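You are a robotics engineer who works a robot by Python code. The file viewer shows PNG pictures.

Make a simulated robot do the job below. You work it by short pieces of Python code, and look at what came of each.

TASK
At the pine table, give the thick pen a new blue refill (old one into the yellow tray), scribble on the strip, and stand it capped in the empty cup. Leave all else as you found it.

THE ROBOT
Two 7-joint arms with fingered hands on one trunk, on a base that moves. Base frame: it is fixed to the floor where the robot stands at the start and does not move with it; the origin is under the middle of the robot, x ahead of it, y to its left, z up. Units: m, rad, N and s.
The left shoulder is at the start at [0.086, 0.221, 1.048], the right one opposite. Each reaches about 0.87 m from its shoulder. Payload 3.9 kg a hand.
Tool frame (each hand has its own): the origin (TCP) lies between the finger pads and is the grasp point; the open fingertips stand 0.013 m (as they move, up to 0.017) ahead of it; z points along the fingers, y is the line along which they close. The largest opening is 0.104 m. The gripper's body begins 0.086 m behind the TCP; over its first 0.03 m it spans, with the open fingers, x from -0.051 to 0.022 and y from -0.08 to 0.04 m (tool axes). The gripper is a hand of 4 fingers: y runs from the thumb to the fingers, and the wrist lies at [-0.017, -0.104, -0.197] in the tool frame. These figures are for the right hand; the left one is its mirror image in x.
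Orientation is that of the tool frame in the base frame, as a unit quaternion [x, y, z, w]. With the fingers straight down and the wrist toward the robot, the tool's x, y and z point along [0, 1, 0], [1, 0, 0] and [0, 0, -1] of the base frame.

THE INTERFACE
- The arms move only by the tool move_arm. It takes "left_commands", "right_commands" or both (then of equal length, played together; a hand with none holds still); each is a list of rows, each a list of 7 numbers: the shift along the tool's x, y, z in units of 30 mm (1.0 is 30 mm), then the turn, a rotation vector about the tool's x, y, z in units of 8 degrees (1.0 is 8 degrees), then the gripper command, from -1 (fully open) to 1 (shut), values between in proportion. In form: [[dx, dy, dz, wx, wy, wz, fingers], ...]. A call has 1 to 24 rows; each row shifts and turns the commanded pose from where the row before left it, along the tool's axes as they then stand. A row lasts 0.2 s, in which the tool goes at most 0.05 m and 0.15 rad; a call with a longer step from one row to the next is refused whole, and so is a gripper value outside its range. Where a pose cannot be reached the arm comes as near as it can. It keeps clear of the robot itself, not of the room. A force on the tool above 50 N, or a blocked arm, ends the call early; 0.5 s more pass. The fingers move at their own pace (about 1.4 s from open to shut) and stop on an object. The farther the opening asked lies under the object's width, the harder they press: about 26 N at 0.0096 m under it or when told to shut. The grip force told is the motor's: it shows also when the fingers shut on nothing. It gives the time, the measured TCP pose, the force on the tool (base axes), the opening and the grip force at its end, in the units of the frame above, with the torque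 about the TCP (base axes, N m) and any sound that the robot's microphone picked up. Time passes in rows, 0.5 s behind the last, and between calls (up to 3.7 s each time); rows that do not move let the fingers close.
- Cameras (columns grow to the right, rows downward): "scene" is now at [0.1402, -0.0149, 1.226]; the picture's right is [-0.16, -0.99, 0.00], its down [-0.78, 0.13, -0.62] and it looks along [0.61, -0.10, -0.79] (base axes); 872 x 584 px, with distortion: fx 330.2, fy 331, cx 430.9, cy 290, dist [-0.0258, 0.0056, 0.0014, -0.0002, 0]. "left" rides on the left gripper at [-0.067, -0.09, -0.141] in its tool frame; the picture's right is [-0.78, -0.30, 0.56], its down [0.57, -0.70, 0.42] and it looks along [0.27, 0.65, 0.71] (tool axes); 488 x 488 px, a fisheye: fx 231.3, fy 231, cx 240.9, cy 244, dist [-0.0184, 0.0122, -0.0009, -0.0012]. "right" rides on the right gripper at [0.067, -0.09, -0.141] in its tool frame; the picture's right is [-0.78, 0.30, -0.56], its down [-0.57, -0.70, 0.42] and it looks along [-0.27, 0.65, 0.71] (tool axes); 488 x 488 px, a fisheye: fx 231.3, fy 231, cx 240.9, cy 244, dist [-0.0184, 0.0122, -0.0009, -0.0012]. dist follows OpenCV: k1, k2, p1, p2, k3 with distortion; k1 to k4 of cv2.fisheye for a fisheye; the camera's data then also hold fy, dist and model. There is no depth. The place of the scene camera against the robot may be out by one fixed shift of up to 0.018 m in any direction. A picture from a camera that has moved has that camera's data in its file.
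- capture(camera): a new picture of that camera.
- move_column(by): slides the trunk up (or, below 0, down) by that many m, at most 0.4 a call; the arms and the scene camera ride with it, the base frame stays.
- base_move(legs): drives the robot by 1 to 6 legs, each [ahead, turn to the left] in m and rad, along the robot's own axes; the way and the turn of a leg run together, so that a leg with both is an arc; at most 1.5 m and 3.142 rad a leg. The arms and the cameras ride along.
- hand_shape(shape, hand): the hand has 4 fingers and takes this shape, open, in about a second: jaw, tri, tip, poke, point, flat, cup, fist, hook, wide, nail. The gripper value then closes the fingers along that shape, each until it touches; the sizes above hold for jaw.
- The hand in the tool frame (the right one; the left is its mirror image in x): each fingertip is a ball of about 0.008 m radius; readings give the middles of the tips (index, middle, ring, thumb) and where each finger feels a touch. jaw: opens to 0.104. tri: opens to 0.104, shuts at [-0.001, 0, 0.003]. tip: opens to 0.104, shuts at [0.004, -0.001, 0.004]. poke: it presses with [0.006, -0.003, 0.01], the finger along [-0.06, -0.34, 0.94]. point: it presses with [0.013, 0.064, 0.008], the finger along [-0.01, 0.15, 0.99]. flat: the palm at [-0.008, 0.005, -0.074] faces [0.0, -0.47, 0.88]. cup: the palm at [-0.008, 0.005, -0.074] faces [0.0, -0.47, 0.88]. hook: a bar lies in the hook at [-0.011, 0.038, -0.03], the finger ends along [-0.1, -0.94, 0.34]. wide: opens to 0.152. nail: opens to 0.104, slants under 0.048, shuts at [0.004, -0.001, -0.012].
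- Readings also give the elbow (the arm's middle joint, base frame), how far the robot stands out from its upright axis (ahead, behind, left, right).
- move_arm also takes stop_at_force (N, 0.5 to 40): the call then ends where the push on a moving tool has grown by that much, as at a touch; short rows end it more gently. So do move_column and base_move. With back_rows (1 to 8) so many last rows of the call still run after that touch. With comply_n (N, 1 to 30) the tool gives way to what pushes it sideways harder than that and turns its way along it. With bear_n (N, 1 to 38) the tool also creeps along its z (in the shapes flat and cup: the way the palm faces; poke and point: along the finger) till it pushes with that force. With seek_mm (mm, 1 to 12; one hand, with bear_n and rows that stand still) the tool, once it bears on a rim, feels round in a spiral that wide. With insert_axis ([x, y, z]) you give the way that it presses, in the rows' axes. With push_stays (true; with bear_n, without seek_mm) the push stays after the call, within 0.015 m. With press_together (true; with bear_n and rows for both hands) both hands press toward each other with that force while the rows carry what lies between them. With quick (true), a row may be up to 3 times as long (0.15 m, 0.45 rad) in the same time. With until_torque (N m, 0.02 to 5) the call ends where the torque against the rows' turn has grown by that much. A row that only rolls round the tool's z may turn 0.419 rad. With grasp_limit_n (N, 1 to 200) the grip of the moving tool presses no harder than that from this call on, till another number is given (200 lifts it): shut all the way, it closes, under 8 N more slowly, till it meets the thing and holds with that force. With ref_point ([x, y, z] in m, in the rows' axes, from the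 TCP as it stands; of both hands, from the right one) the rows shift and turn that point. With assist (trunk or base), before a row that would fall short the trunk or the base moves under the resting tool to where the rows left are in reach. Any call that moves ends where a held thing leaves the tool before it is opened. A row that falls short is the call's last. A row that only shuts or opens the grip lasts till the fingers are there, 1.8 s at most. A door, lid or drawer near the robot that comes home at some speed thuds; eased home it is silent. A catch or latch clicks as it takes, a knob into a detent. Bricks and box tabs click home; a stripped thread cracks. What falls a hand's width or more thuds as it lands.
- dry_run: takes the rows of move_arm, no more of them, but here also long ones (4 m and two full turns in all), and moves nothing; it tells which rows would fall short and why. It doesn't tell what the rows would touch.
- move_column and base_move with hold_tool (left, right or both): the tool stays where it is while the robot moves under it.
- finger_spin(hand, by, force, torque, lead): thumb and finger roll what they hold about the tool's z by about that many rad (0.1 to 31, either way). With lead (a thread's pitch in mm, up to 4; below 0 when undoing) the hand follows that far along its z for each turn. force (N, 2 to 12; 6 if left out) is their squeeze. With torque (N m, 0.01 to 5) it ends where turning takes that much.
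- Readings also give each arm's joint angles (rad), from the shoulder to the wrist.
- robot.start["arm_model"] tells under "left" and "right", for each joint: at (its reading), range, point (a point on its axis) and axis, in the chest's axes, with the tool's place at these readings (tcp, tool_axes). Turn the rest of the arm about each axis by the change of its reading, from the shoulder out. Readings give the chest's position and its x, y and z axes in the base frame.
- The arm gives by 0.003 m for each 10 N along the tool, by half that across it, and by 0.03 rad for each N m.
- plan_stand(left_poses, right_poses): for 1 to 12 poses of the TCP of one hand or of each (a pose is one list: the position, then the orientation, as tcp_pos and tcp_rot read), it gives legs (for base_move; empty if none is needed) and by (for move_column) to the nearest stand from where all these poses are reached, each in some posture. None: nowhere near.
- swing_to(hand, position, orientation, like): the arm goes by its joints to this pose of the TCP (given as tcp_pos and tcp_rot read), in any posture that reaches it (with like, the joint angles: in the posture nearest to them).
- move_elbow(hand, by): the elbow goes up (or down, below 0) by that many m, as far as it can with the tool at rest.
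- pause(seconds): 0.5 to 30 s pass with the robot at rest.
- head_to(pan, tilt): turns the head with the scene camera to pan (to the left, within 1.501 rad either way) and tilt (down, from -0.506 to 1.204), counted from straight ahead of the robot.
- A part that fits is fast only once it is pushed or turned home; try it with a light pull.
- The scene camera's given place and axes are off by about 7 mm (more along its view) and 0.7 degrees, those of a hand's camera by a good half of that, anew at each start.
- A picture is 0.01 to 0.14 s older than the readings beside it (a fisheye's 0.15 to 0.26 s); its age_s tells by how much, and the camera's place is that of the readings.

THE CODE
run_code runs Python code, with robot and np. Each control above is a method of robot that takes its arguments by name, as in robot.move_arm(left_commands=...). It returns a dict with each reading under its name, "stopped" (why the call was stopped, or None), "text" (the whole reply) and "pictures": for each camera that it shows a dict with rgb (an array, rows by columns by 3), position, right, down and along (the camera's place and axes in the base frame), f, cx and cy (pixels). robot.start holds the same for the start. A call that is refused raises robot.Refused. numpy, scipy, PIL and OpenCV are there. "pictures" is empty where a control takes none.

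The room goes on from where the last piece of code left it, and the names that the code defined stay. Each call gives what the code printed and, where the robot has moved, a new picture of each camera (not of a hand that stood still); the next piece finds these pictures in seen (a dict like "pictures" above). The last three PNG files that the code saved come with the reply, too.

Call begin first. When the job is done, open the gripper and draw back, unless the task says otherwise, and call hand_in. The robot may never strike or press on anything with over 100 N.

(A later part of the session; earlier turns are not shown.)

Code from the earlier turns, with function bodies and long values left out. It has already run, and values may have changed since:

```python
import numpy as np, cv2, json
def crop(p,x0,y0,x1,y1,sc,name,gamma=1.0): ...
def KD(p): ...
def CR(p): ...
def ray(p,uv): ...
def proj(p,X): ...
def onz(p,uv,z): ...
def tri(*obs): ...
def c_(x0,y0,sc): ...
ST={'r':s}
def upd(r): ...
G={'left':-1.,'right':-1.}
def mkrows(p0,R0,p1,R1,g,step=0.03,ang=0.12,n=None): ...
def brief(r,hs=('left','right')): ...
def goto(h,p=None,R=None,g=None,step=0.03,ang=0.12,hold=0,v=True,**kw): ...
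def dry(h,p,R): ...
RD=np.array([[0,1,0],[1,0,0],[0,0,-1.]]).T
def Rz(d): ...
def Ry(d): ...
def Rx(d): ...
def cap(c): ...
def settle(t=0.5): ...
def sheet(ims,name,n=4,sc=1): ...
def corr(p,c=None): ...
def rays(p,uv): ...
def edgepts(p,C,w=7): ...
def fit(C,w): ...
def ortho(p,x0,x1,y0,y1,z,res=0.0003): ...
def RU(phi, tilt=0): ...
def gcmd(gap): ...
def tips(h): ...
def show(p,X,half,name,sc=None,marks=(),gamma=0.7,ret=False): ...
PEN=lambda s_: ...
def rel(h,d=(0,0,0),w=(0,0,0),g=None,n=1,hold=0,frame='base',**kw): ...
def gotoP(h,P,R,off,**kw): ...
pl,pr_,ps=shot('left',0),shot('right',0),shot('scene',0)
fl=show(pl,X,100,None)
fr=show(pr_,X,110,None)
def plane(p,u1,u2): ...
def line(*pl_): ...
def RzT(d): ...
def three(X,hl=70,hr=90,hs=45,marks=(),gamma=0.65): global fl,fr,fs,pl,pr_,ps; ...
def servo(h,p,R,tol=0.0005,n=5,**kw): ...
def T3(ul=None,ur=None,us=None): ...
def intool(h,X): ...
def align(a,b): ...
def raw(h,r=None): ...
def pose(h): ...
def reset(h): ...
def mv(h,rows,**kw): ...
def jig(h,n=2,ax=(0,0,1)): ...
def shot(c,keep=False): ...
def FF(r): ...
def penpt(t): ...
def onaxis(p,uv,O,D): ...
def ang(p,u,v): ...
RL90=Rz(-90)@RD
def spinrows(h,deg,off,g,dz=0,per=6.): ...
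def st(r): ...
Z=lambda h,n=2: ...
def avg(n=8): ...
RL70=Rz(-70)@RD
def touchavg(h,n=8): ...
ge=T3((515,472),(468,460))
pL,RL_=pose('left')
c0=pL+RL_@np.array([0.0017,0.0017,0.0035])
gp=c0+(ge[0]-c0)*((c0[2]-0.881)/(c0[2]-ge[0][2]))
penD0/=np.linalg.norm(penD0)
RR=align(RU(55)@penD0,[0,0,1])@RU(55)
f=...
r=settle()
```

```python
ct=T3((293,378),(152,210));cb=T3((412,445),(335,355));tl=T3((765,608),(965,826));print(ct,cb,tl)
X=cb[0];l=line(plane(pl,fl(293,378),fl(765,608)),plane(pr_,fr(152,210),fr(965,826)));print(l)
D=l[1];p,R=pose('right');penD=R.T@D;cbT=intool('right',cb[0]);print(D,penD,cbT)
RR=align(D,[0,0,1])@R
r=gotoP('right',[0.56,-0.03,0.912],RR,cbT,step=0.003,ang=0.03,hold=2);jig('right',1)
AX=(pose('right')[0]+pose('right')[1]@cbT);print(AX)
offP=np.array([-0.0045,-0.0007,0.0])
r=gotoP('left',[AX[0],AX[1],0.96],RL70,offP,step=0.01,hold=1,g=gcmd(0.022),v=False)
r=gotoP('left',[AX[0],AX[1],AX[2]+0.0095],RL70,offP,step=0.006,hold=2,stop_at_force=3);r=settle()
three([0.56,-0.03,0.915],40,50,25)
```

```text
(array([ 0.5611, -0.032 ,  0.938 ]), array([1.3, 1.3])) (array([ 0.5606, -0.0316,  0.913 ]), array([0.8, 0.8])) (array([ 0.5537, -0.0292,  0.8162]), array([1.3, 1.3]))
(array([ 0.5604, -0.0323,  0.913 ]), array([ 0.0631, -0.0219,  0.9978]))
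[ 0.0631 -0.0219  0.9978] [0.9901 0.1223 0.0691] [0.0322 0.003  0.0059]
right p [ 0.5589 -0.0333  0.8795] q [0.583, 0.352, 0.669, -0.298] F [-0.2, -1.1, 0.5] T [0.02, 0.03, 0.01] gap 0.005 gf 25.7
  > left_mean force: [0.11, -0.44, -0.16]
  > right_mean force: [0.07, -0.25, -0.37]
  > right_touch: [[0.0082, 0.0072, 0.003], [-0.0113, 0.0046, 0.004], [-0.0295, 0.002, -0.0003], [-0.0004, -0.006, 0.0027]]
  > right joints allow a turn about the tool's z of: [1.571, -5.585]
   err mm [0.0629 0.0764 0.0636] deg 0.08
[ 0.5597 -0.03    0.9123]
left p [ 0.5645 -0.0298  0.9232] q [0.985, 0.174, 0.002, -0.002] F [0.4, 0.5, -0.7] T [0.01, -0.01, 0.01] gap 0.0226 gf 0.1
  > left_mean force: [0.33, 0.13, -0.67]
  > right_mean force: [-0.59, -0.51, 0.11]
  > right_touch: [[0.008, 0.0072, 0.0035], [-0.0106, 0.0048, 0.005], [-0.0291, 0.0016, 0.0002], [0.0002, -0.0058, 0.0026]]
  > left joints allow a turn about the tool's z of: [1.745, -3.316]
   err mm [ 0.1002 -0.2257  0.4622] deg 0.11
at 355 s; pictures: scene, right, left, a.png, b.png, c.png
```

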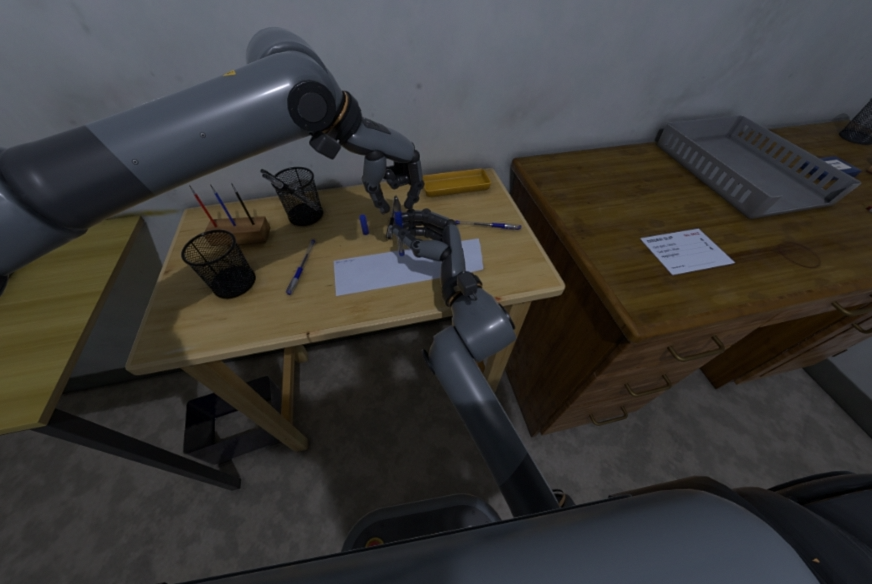

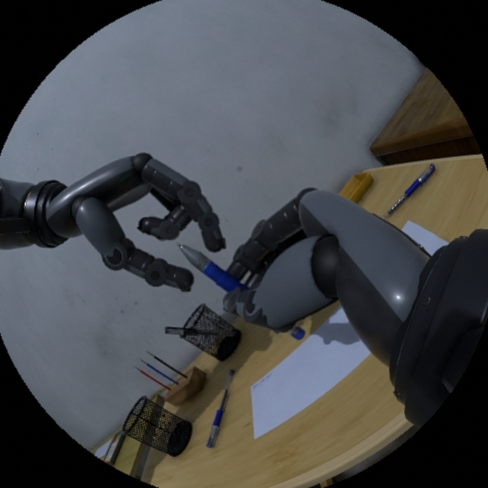

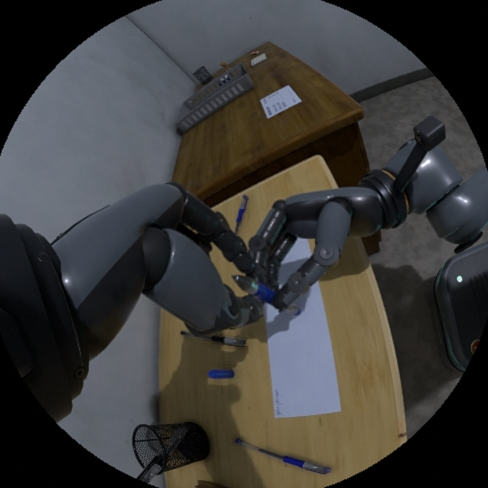

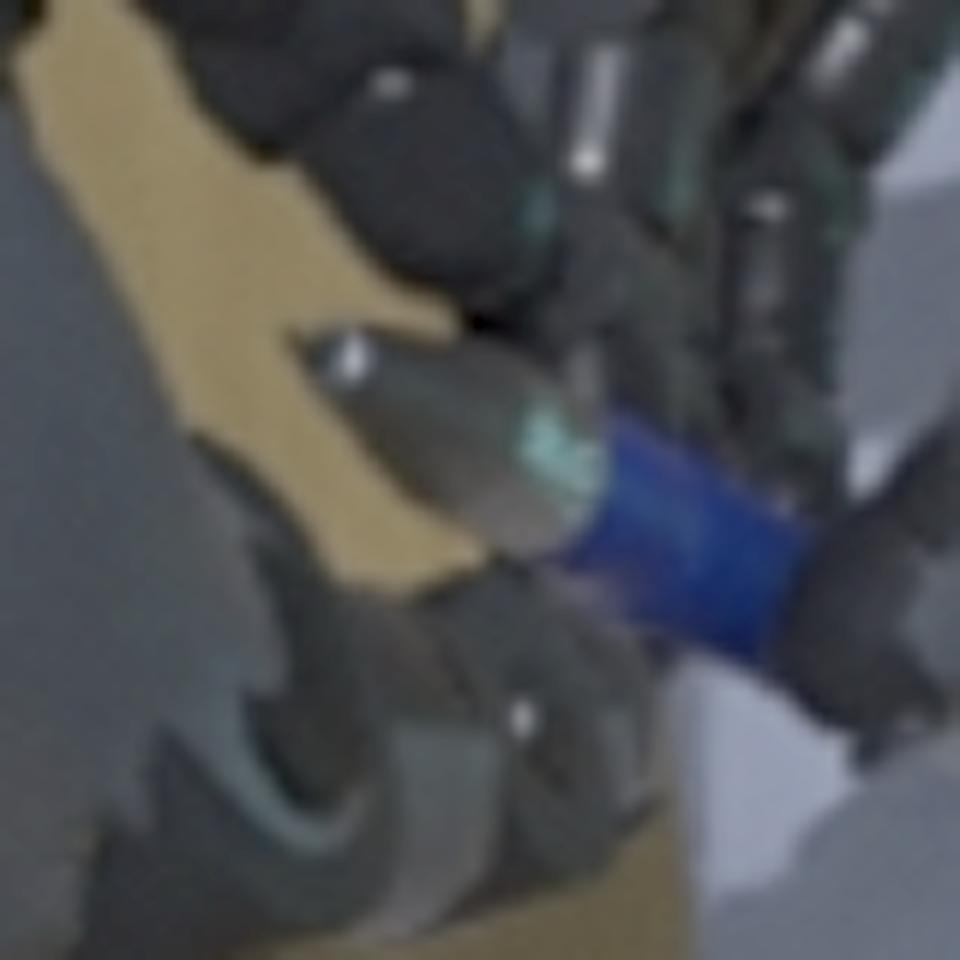

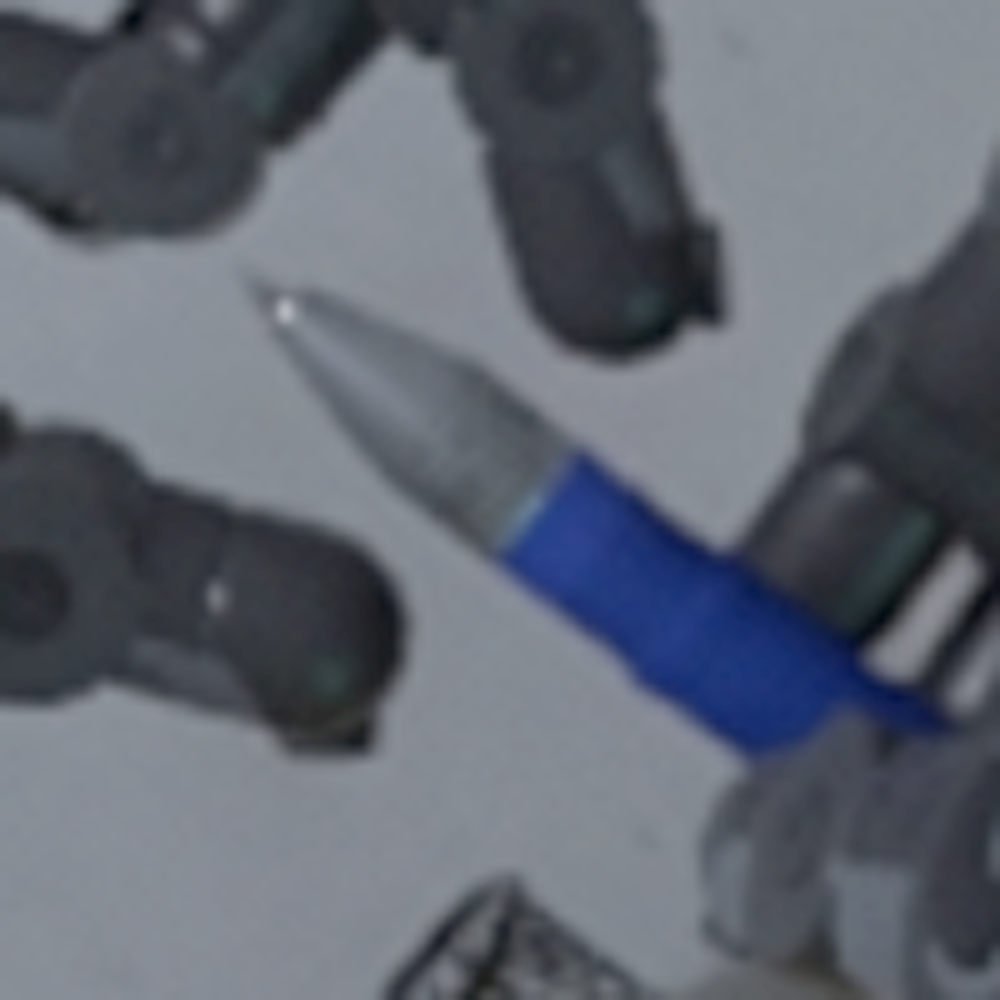

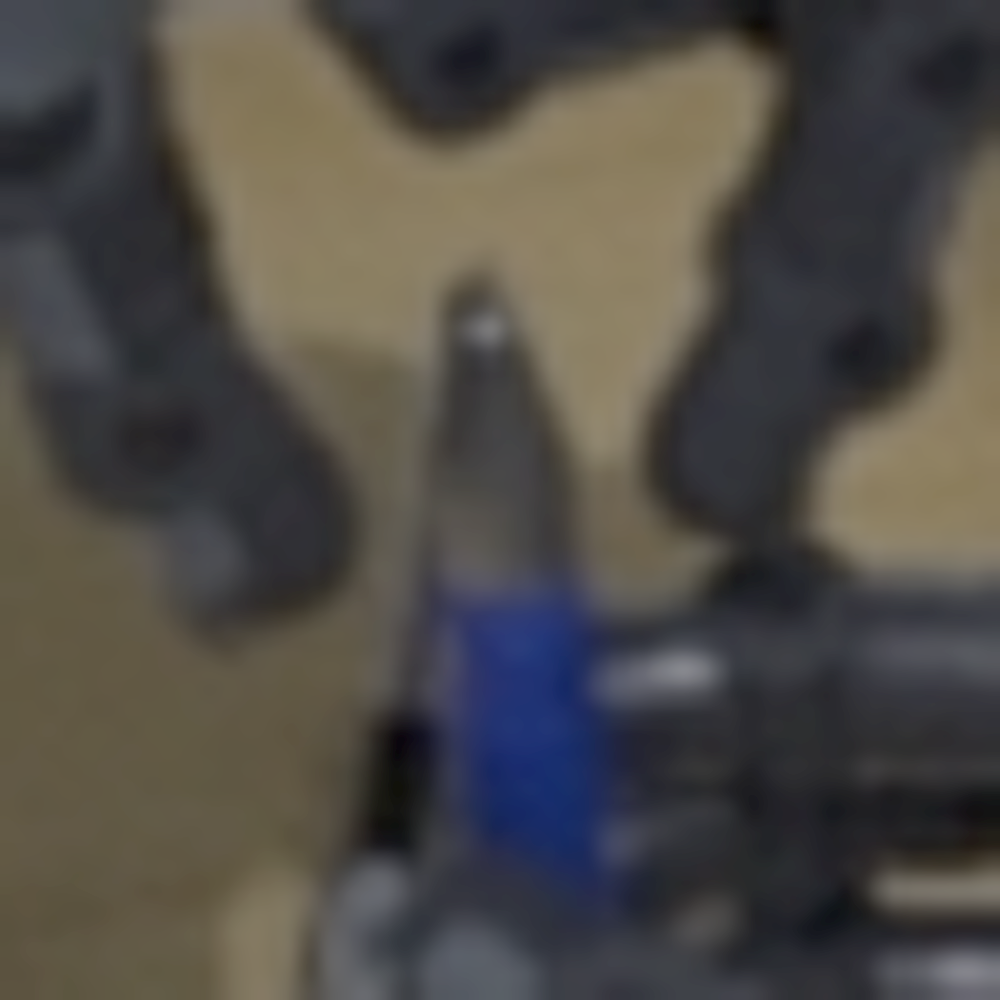

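```python
def cent(T,P,a=0,b=3):
    u=(P[a]-P[b])[:2];u/=np.linalg.norm(u);n=np.array([u[1],-u[0]]);c=(T[a]+T[b])[:2]/2;m=(P[a]+P[b])[:2]/2
    print('   centre',(c*1000).round(1),'off line mm',round(float((c-m)@n*1000),2),'skew',round(float(np.degrees(np.arctan2(-u[0],u[1]))),1));return c,(c-m)@n,n
r=rel('left',(0,0,-0.0008),g=gcmd(0.014),hold=1)
r=rel('left',g=1,hold=7,grasp_limit_n=3)
T,P=touchavg('left');c,e,n=cent(T,P)
```

```text
touch [8 0 0 8] [[-4.7, 6.2, 2.9], [0.0, 0.0, 0.0], [0.0, 0.0, 0.0], [-3.0, -5.8, 2.1]] 
tips [[-7.9, 11.2, 2.7], [11.4, -2.8, -52.6], [30.5, -6.0, -60.2], [-0.5, -12.9, 2.5]] F [-0.39  0.23  0.62] gap 0.0136 3.1
   centre [-3.8  0.2] off line mm 0.64 skew 16.9
at 362 s; pictures: scene, left
```

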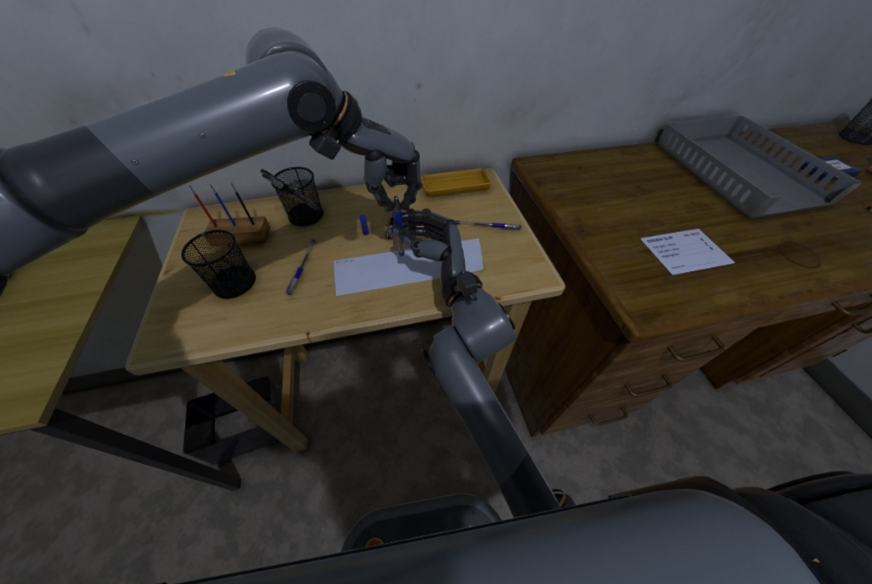

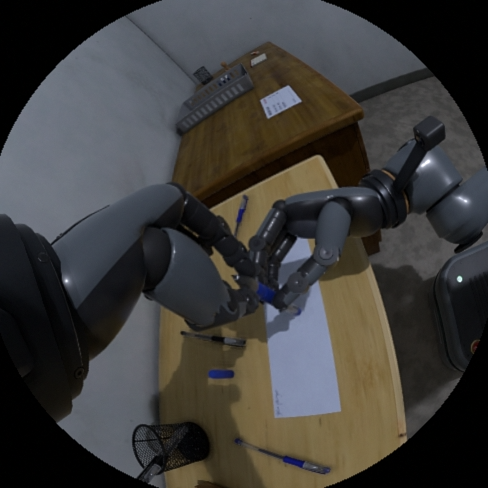

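```python
r=rel('left',g=gcmd(0.018),hold=1)
r=rel('left',(0.001,0.0005,0),frame='tool',hold=1)
r=rel('left',g=1,hold=7,grasp_limit_n=3);T,P=touchavg('left',6);c,e,n=cent(T,P)
for f in (10,17,24):
    r=rel('left',hold=4,grasp_limit_n=f);T,P=touchavg('left',5);c,e,n=cent(T,P)
    if abs(e)>0.002: break
r=avg(6)
```

```text
touch [6 0 0 6] [[-5.8, 4.5, 5.2], [0.0, 0.0, 0.0], [0.0, 0.0, 0.0], [-4.1, -6.9, 2.8]] 
tips [[-8.0, 9.7, 4.6], [10.8, -2.9, -52.1], [29.8, -6.3, -59.6], [0.0, -12.3, 1.9]] F [ 0.32 -0.84 -0.14] gap 0.0059 2.7
   centre [-4.9 -1.2] off line mm -0.83 skew 20.1
touch [5 0 0 5] [[-6.2, 4.2, 3.9], [0.0, 0.0, 0.0], [0.0, 0.0, 0.0], [-2.3, -7.4, 2.2]] 
tips [[-7.3, 8.6, 4.5], [11.4, -2.5, -57.8], [30.7, -5.1, -64.1], [1.1, -12.2, 3.1]] F [ 0.62 -1.28 -0.06] gap 0.0054 9.0
   centre [-4.2 -1.6] off line mm -0.94 skew 21.9
touch [5 0 0 5] [[-7.0, 3.9, 5.3], [0.0, 0.0, 0.0], [0.0, 0.0, 0.0], [-3.4, -7.0, 3.1]] 
tips [[-8.3, 8.9, 4.7], [11.4, -2.5, -57.8], [30.0, -4.2, -65.4], [0.2, -11.6, 2.7]] F [ 0.95 -0.8  -0.01] gap 0.0054 7.4
   centre [-5.2 -1.6] off line mm -1.12 skew 22.5
touch [5 0 0 5] [[-7.3, 4.0, 4.6], [0.0, 0.0, 0.0], [0.0, 0.0, 0.0], [-2.6, -6.8, 3.0]] 
tips [[-7.6, 9.1, 3.5], [11.4, -2.5, -57.8], [30.0, -4.2, -65.4], [0.2, -11.6, 2.7]] F [ 0.78 -1.17 -0.01] gap 0.0042 10.7
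   centre [-4.9 -1.4] off line mm -1.21 skew 20.6
TL [-0.025   0.005   0.0167] TR [-0.035  -0.05    0.0083] FL [ 0.8383 -1.0583  0.1383]
at 383 s; pictures: scene, left
```

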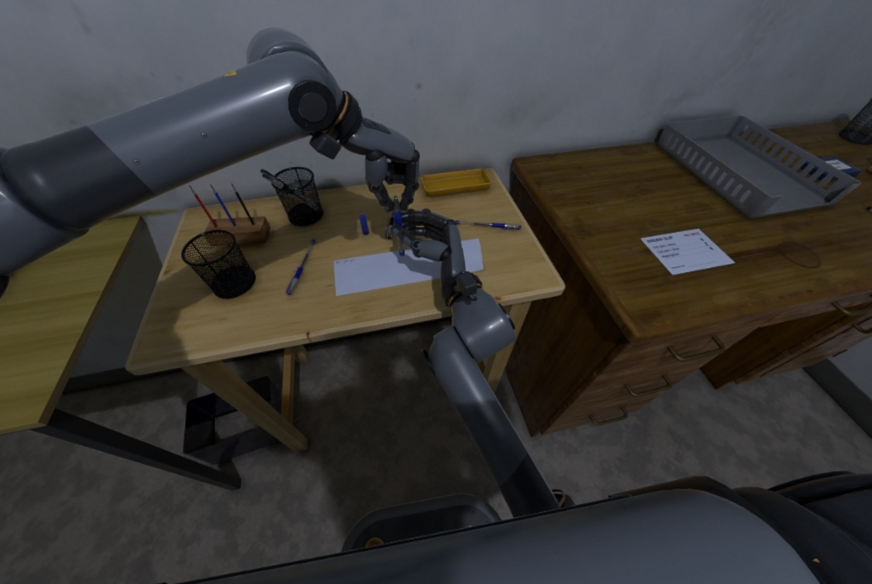

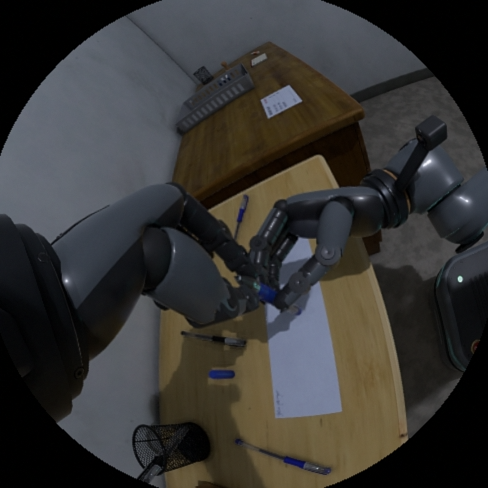

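```python
r=rel('left',(0,0.0012,0),frame='tool',hold=3,grasp_limit_n=200);T,P=touchavg('left',4);c,e,n=cent(T,P)
def probe(n=5):
    TL=[];TR=[];T=[];P=[];F=[];RT=[]
    for i in range(n):
        r=settle();TL.append(r['left_torque'][2]);TR.append(r['right_torque'][2]);t=r.get('left_touch') or [None]*4
        T.append([x if x is not None else [np.nan]*3 for x in t]);P.append(r['left_fingertips']);F.append((np.array(r['left_mean force'])-np.array(r['right_mean force']))/2)
    T=np.array(T,float);m=np.isfinite(T[:,:,0]).sum(0);T=np.nansum(T,0)/np.maximum(m,1)[:,None];P=np.mean(P,0);F=pose('left')[1].T@np.mean(F,0)
    tq=(np.mean(TR)-np.mean(TL))/2
    print('tq',round(tq,3),'Ftool',F.round(2),'gf',r['left_grip_force'],r['right_grip_force'],'gap',r['left_finger_gap'],'T',(T[m>0]*1000).round(1).tolist(),'P',(P[m>0]*1000).round(1).tolist())
    return tq,T,P,F,m
offS=np.array([*c,0])
for i in range(4):
    r=mv('left',spinrows('left',-6,offS,1,per=2)+Z('left'))
    if 'heard' in r['text'] or r['stopped']: st(r)
    tq,T,P,F,m=probe();c,e,n=cent(T,P)
    if abs(e)>0.0022 or m[0]==0: break
```

```text
touch [4 0 0 4] [[-7.9, 3.8, 3.9], [0.0, 0.0, 0.0], [0.0, 0.0, 0.0], [-3.4, -7.1, 2.7]] 
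tips [[-7.4, 8.9, 3.6], [11.4, -2.5, -57.8], [30.0, -4.2, -65.4], [-0.7, -11.6, 3.1]] F [ 1.16 -0.25 -0.1 ] gap 0.0045 11.8
   centre [-5.7 -1.7] off line mm -1.64 skew 18.3
FL [3.06, -3.22, -0.57] TL [0.01, -0.02, 0.06] TR [-0.12, -0.17, 0.0] gaps 0.0001 0.005 gf 26.2 26.7 ['stopped in row 5 (left hand): the held thing left the tool; the commanded pose is now the measured one'] 
    LT None 
    RT [[0.0085, 0.0055, 0.0031], [-0.0112, 0.0051, 0.0038], [-0.03, 0.0039, 0.0015], [-0.0012, -0.0067, 0.0031]]
tq -0.005 Ftool [1.68 5.76 0.76] gf 26.3 25.5 gap 0.0001 T [] P []
   centre [0. 0.] off line mm -1.65 skew 134.7
at 390 s; pictures: scene, left
```

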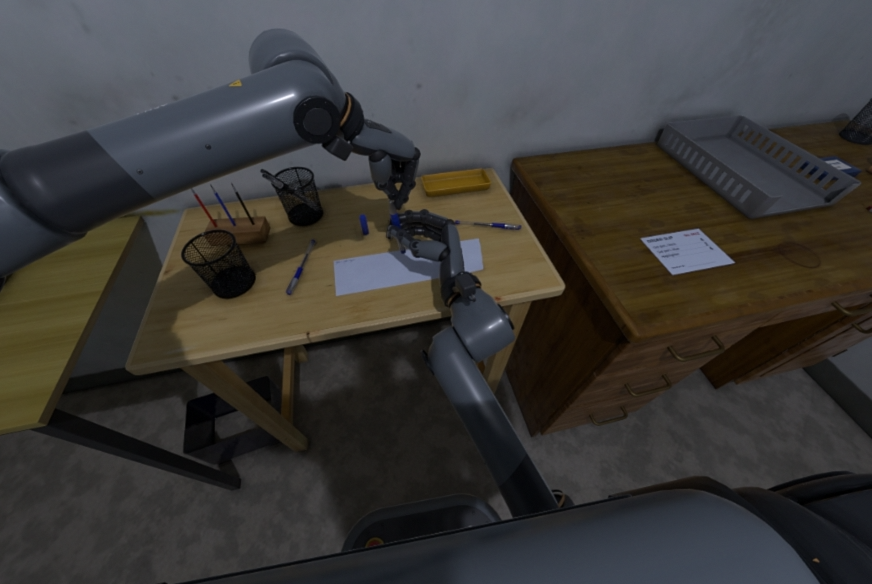

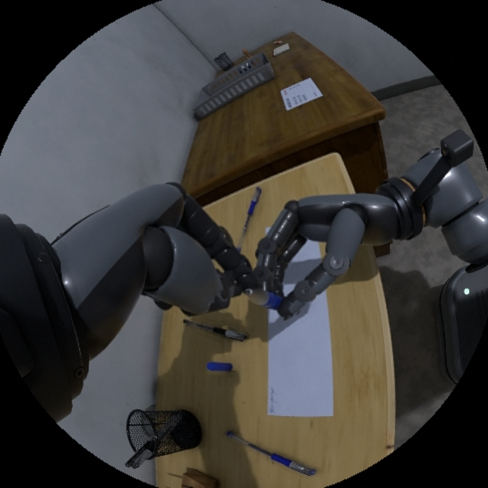

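```python
r=mv('left',[[0,0,0,0,0,0,gcmd(g)] for g in (0.01,0.02,0.03,0.04,0.044,0.044)]);st(r)
r=rel('left',(0,0,0.045),n=6,hold=1);T,P=touchavg('right',3)
r=goto('left',[0.568,-0.025,0.975],RL90,step=0.02,g=gcmd(0.03),hold=2,v=False);r=settle();reset('right')
three([0.56,-0.03,0.885],50,80,35)
```

```text
FL [1.59, -1.09, 0.13] TL [0.02, -0.05, -0.03] TR [0.01, 0.0, 0.0] gaps 0.042 0.0053 gf 0.2 26.5 [] 
    LT None 
    RT [[0.0091, 0.008, 0.0036], [-0.0097, 0.0049, 0.0042], [-0.0291, 0.0021, 0.0006], [0.0005, -0.0052, 0.0022]]
touch [3 3 3 3] [[8.4, 7.9, 2.9], [-10.8, 6.1, 4.1], [-30.2, 3.2, 0.9], [0.2, -5.0, 2.8]] 
tips [[7.7, 13.4, 3.2], [-11.0, 10.8, 3.8], [-30.5, 9.1, -0.2], [-0.3, -9.1, 4.1]] F [ 0.41 -0.11  0.29] gap 0.0053 26.2
at 399 s; pictures: scene, left, a.png, b.png, c.png
```

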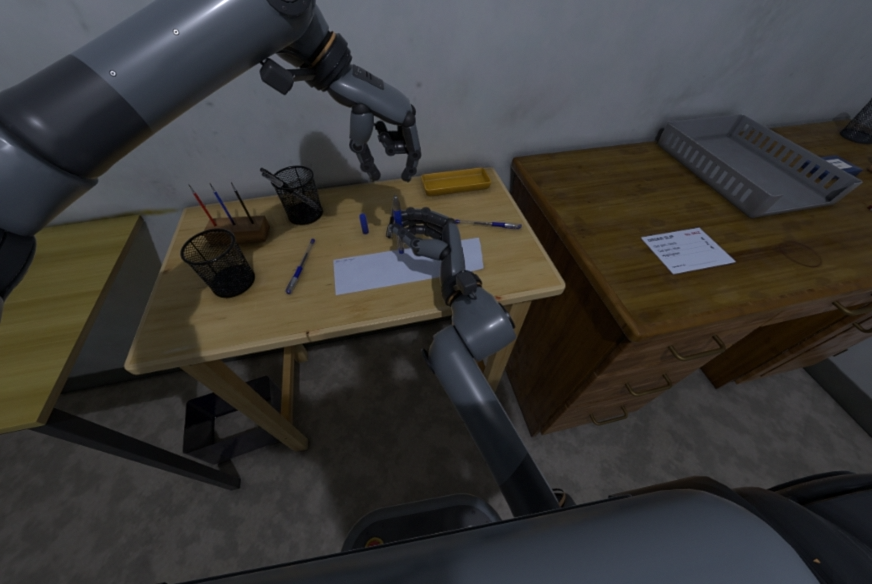

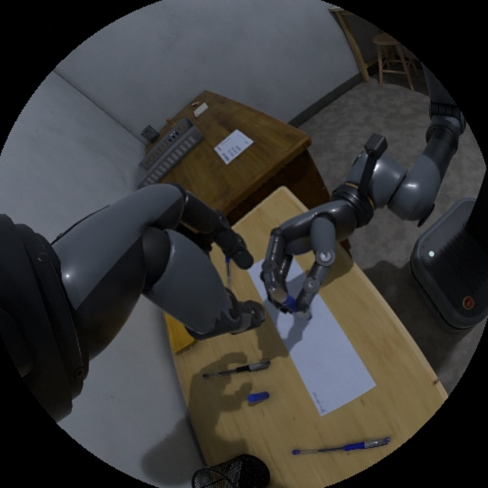

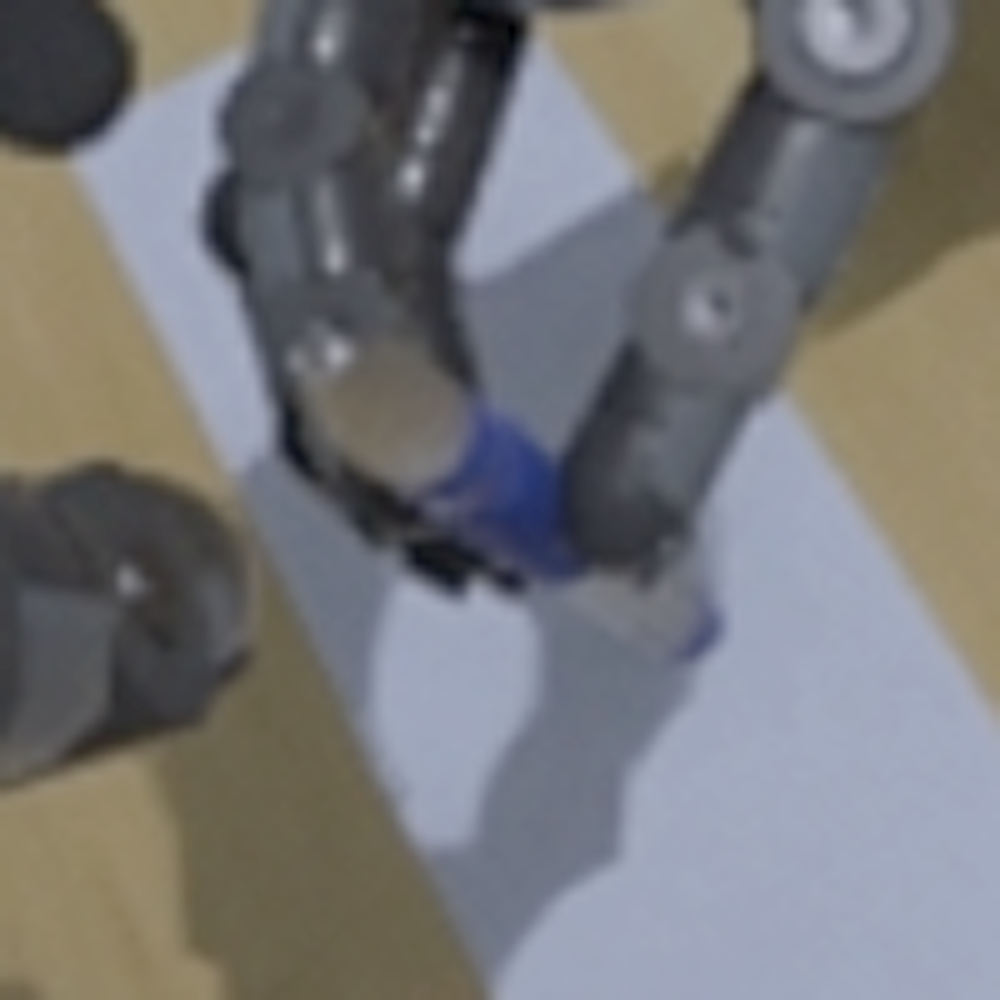

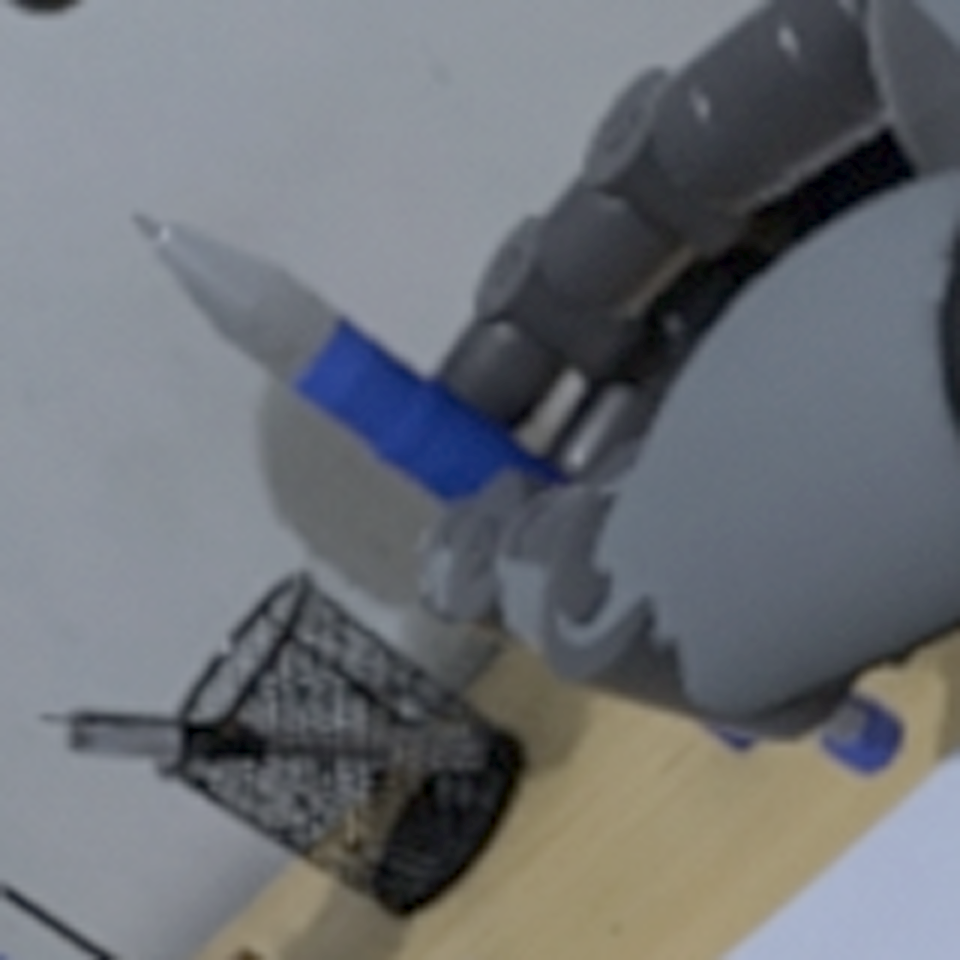

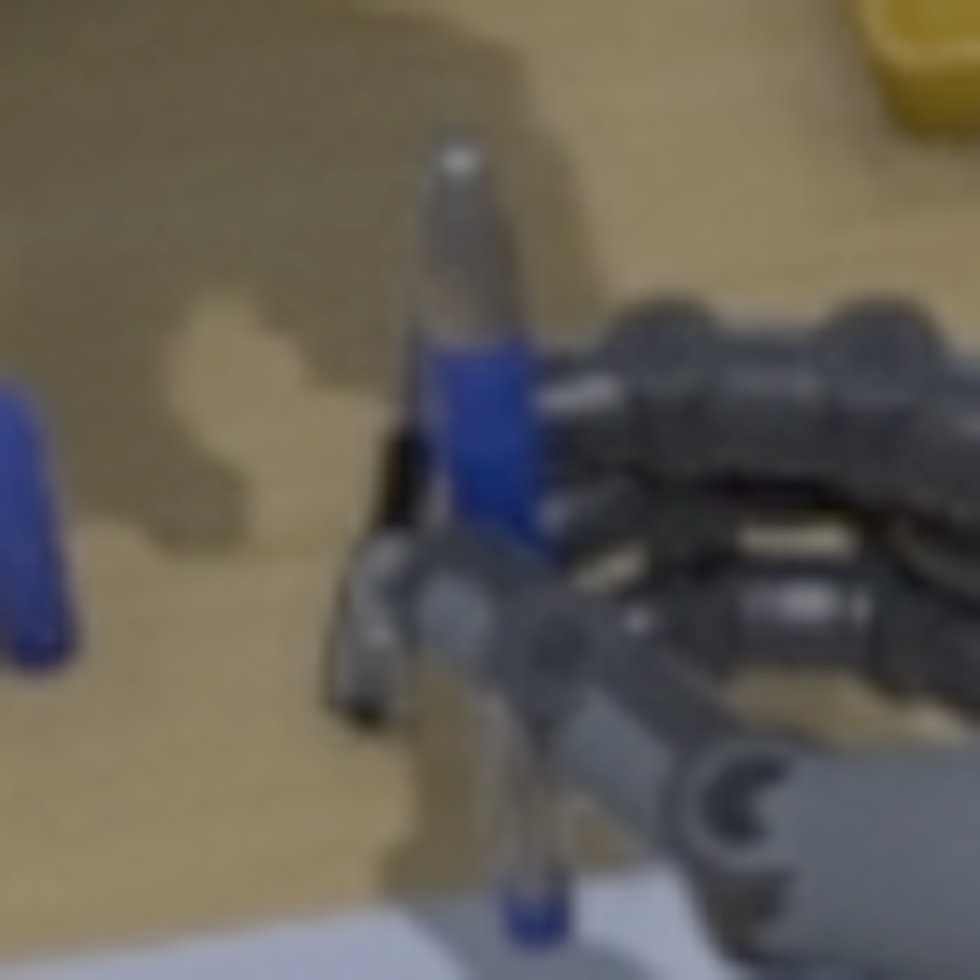

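```python
ct=T3((318,355),(160,235));cb=T3((420,437),(320,355));tl=T3((680,620),(862,735));print(ct,cb,tl)
X=cb[0];l=line(plane(pl,fl(318,355),fl(680,620)),plane(pr_,fr(160,235),fr(862,735)));print(l)
D=l[1];p,R=pose('right');penD=R.T@D;cbT=intool('right',cb[0]);print(D,penD,cbT)
RR=align(D,[0,0,1])@R
r=gotoP('right',[0.56,-0.03,0.912],RR,cbT,step=0.003,ang=0.03,hold=2);jig('right',1)
r=upd(robot.hand_shape(shape='tri',hand='left'));G['left']=-1
r=rel('left',g=gcmd(0.024),hold=3)
three([0.56,-0.03,0.885],50,80,35)
```

```text
(array([ 0.5563, -0.0304,  0.9366]), array([0.6, 0.6])) (array([ 0.5581, -0.0303,  0.9117]), array([0.9, 0.9])) (array([ 0.563 , -0.0312,  0.8155]), array([1., 1.]))
(array([ 0.5579, -0.0311,  0.9117]), array([-0.0553,  0.0098,  0.9984]))
[-0.0553  0.0098  0.9984] [0.996  0.0754 0.0477] [0.0299 0.0017 0.004 ]
right p [ 0.5604 -0.0311  0.8794] q [0.6, 0.342, 0.654, -0.309] F [0.5, 0.7, -1.1] T [-0.03, 0.02, -0.04] gap 0.0053 gf 26.1
  > left_mean force: [0.13, 0.0, 0.68]
  > right_mean force: [-0.17, 0.11, 0.0]
  > right_touch: [[0.0081, 0.0075, 0.0033], [-0.0113, 0.0067, 0.0041], [-0.03, 0.003, 0.0015], [-0.0003, -0.005, 0.0037]]
  > right joints allow a turn about the tool's z of: [1.396, -5.585]
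   err mm [ 0.7451  0.6775 -1.2733] deg 0.05
at 405 s; pictures: scene, left, a.png, b.png, c.png
```

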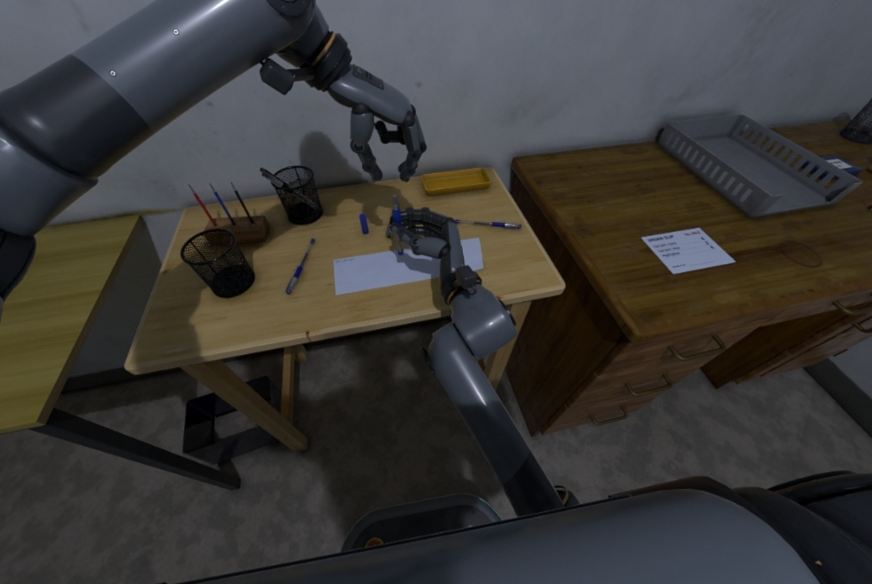

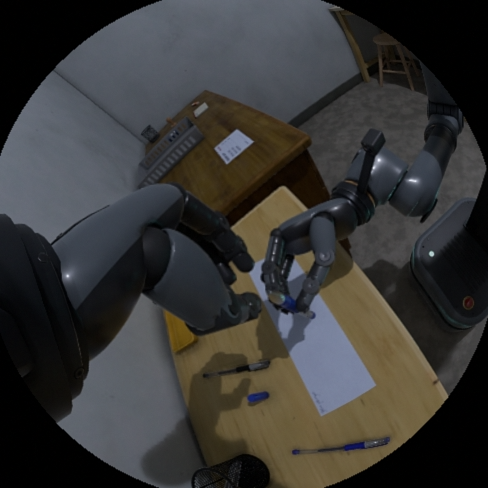

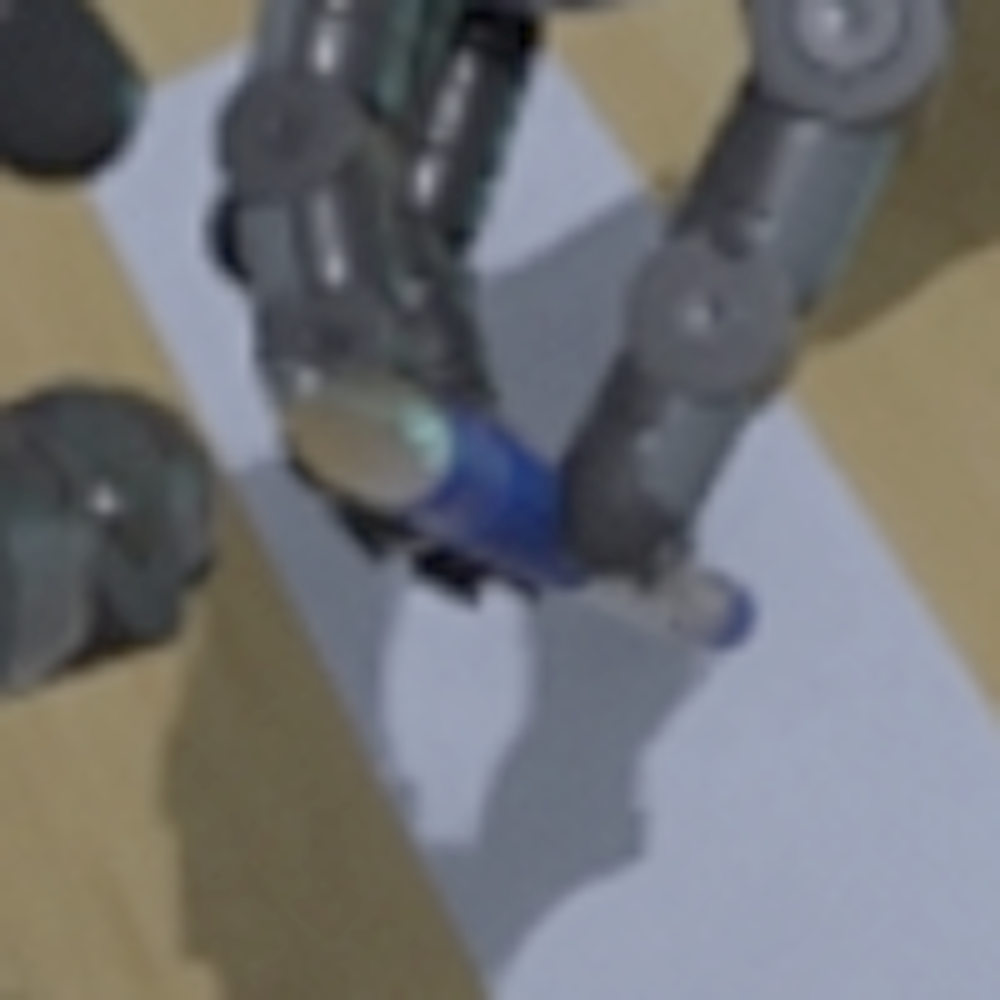

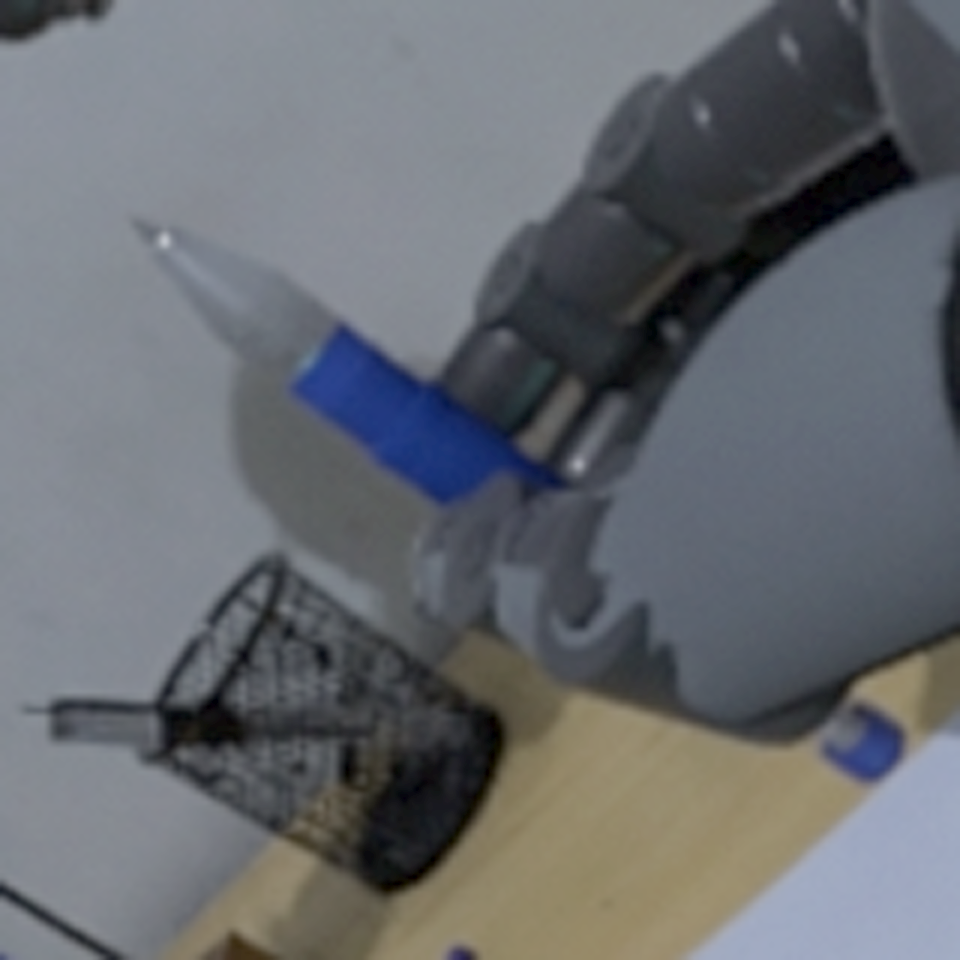

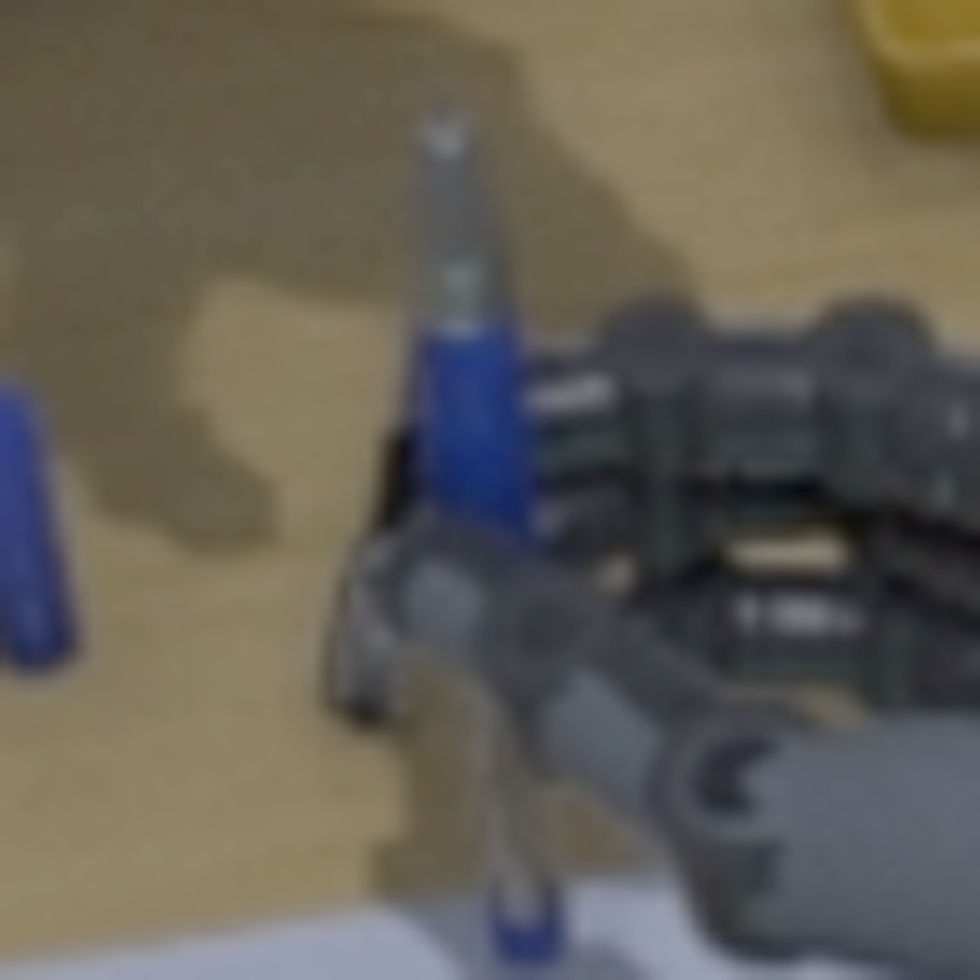

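```python
ct=T3((285,390),(160,240));cb=T3((395,455),(316,358));print(ct,cb,pose('right')[0]+pose('right')[1]@cbT)
AX=cb[0].copy();offC=np.array([0.0017,0.0015,0.0])
RLs=Rz(-110)@RD
r=gotoP('left',[AX[0],AX[1],0.96],RLs,offC,step=0.01,hold=1,v=False)
r=gotoP('left',[AX[0],AX[1],AX[2]+0.009],RLs,offC,step=0.006,hold=2,stop_at_force=3)
r=rel('left',g=gcmd(0.012),hold=1)
r=rel('left',g=1,hold=7,grasp_limit_n=6);tq,T,P,F,m=probe(6)
if np.linalg.norm(F[:2])>0.5:
    r=rel('left',(F[0]*0.001,F[1]*0.001,0),frame='tool',hold=2);tq,T,P,F,m=probe(6)
three([0.56,-0.03,0.915],40,50,25)
```

```text
(array([ 0.5606, -0.0295,  0.9362]), array([0.7, 0.7])) (array([ 0.5609, -0.0295,  0.9119]), array([0.5, 0.5])) [ 0.56   -0.0295  0.9104]
left p [ 0.5617 -0.0279  0.9178] q [0.985, -0.173, 0.001, 0.0] F [-1.1, -1.0, 0.8] T [0.02, 0.02, -0.02] gap 0.0234 gf 0.1
  > left_mean force: [0.19, 0.09, -0.6]
  > right_mean force: [0.39, 0.09, 0.0]
  > right_touch: [[0.0084, 0.0066, 0.0022], [-0.0106, 0.0053, 0.0041], [-0.0302, 0.0042, 0.0007], [-0.0003, -0.0048, 0.0033]]
  > left joints allow a turn about the tool's z of: [1.047, -4.014]
   err mm [ 1.8528 -0.3756 -3.0658] deg 0.14
tq -0.013 Ftool [-0.8  -0.22 -0.06] gf 5.0 25.8 gap 0.0036 T [[-4.2, 4.8, 4.0], [6.2, 5.1, 3.9], [1.5, -4.2, 3.3]] P [[-7.9, 9.5, 4.9], [11.4, 8.3, 3.9], [0.2, -11.0, 3.2]]
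tq -0.011 Ftool [ 0.3  -0.26 -0.32] gf 3.8 26.2 gap 0.0015 T [[-2.7, 5.0, 4.0], [6.0, 4.6, 4.0], [1.3, -3.9, 3.1]] P [[-6.7, 10.0, 4.1], [11.4, 8.3, 3.9], [0.0, -11.4, 3.3]]
at 418 s; pictures: scene, left, a.png, b.png, c.png
```

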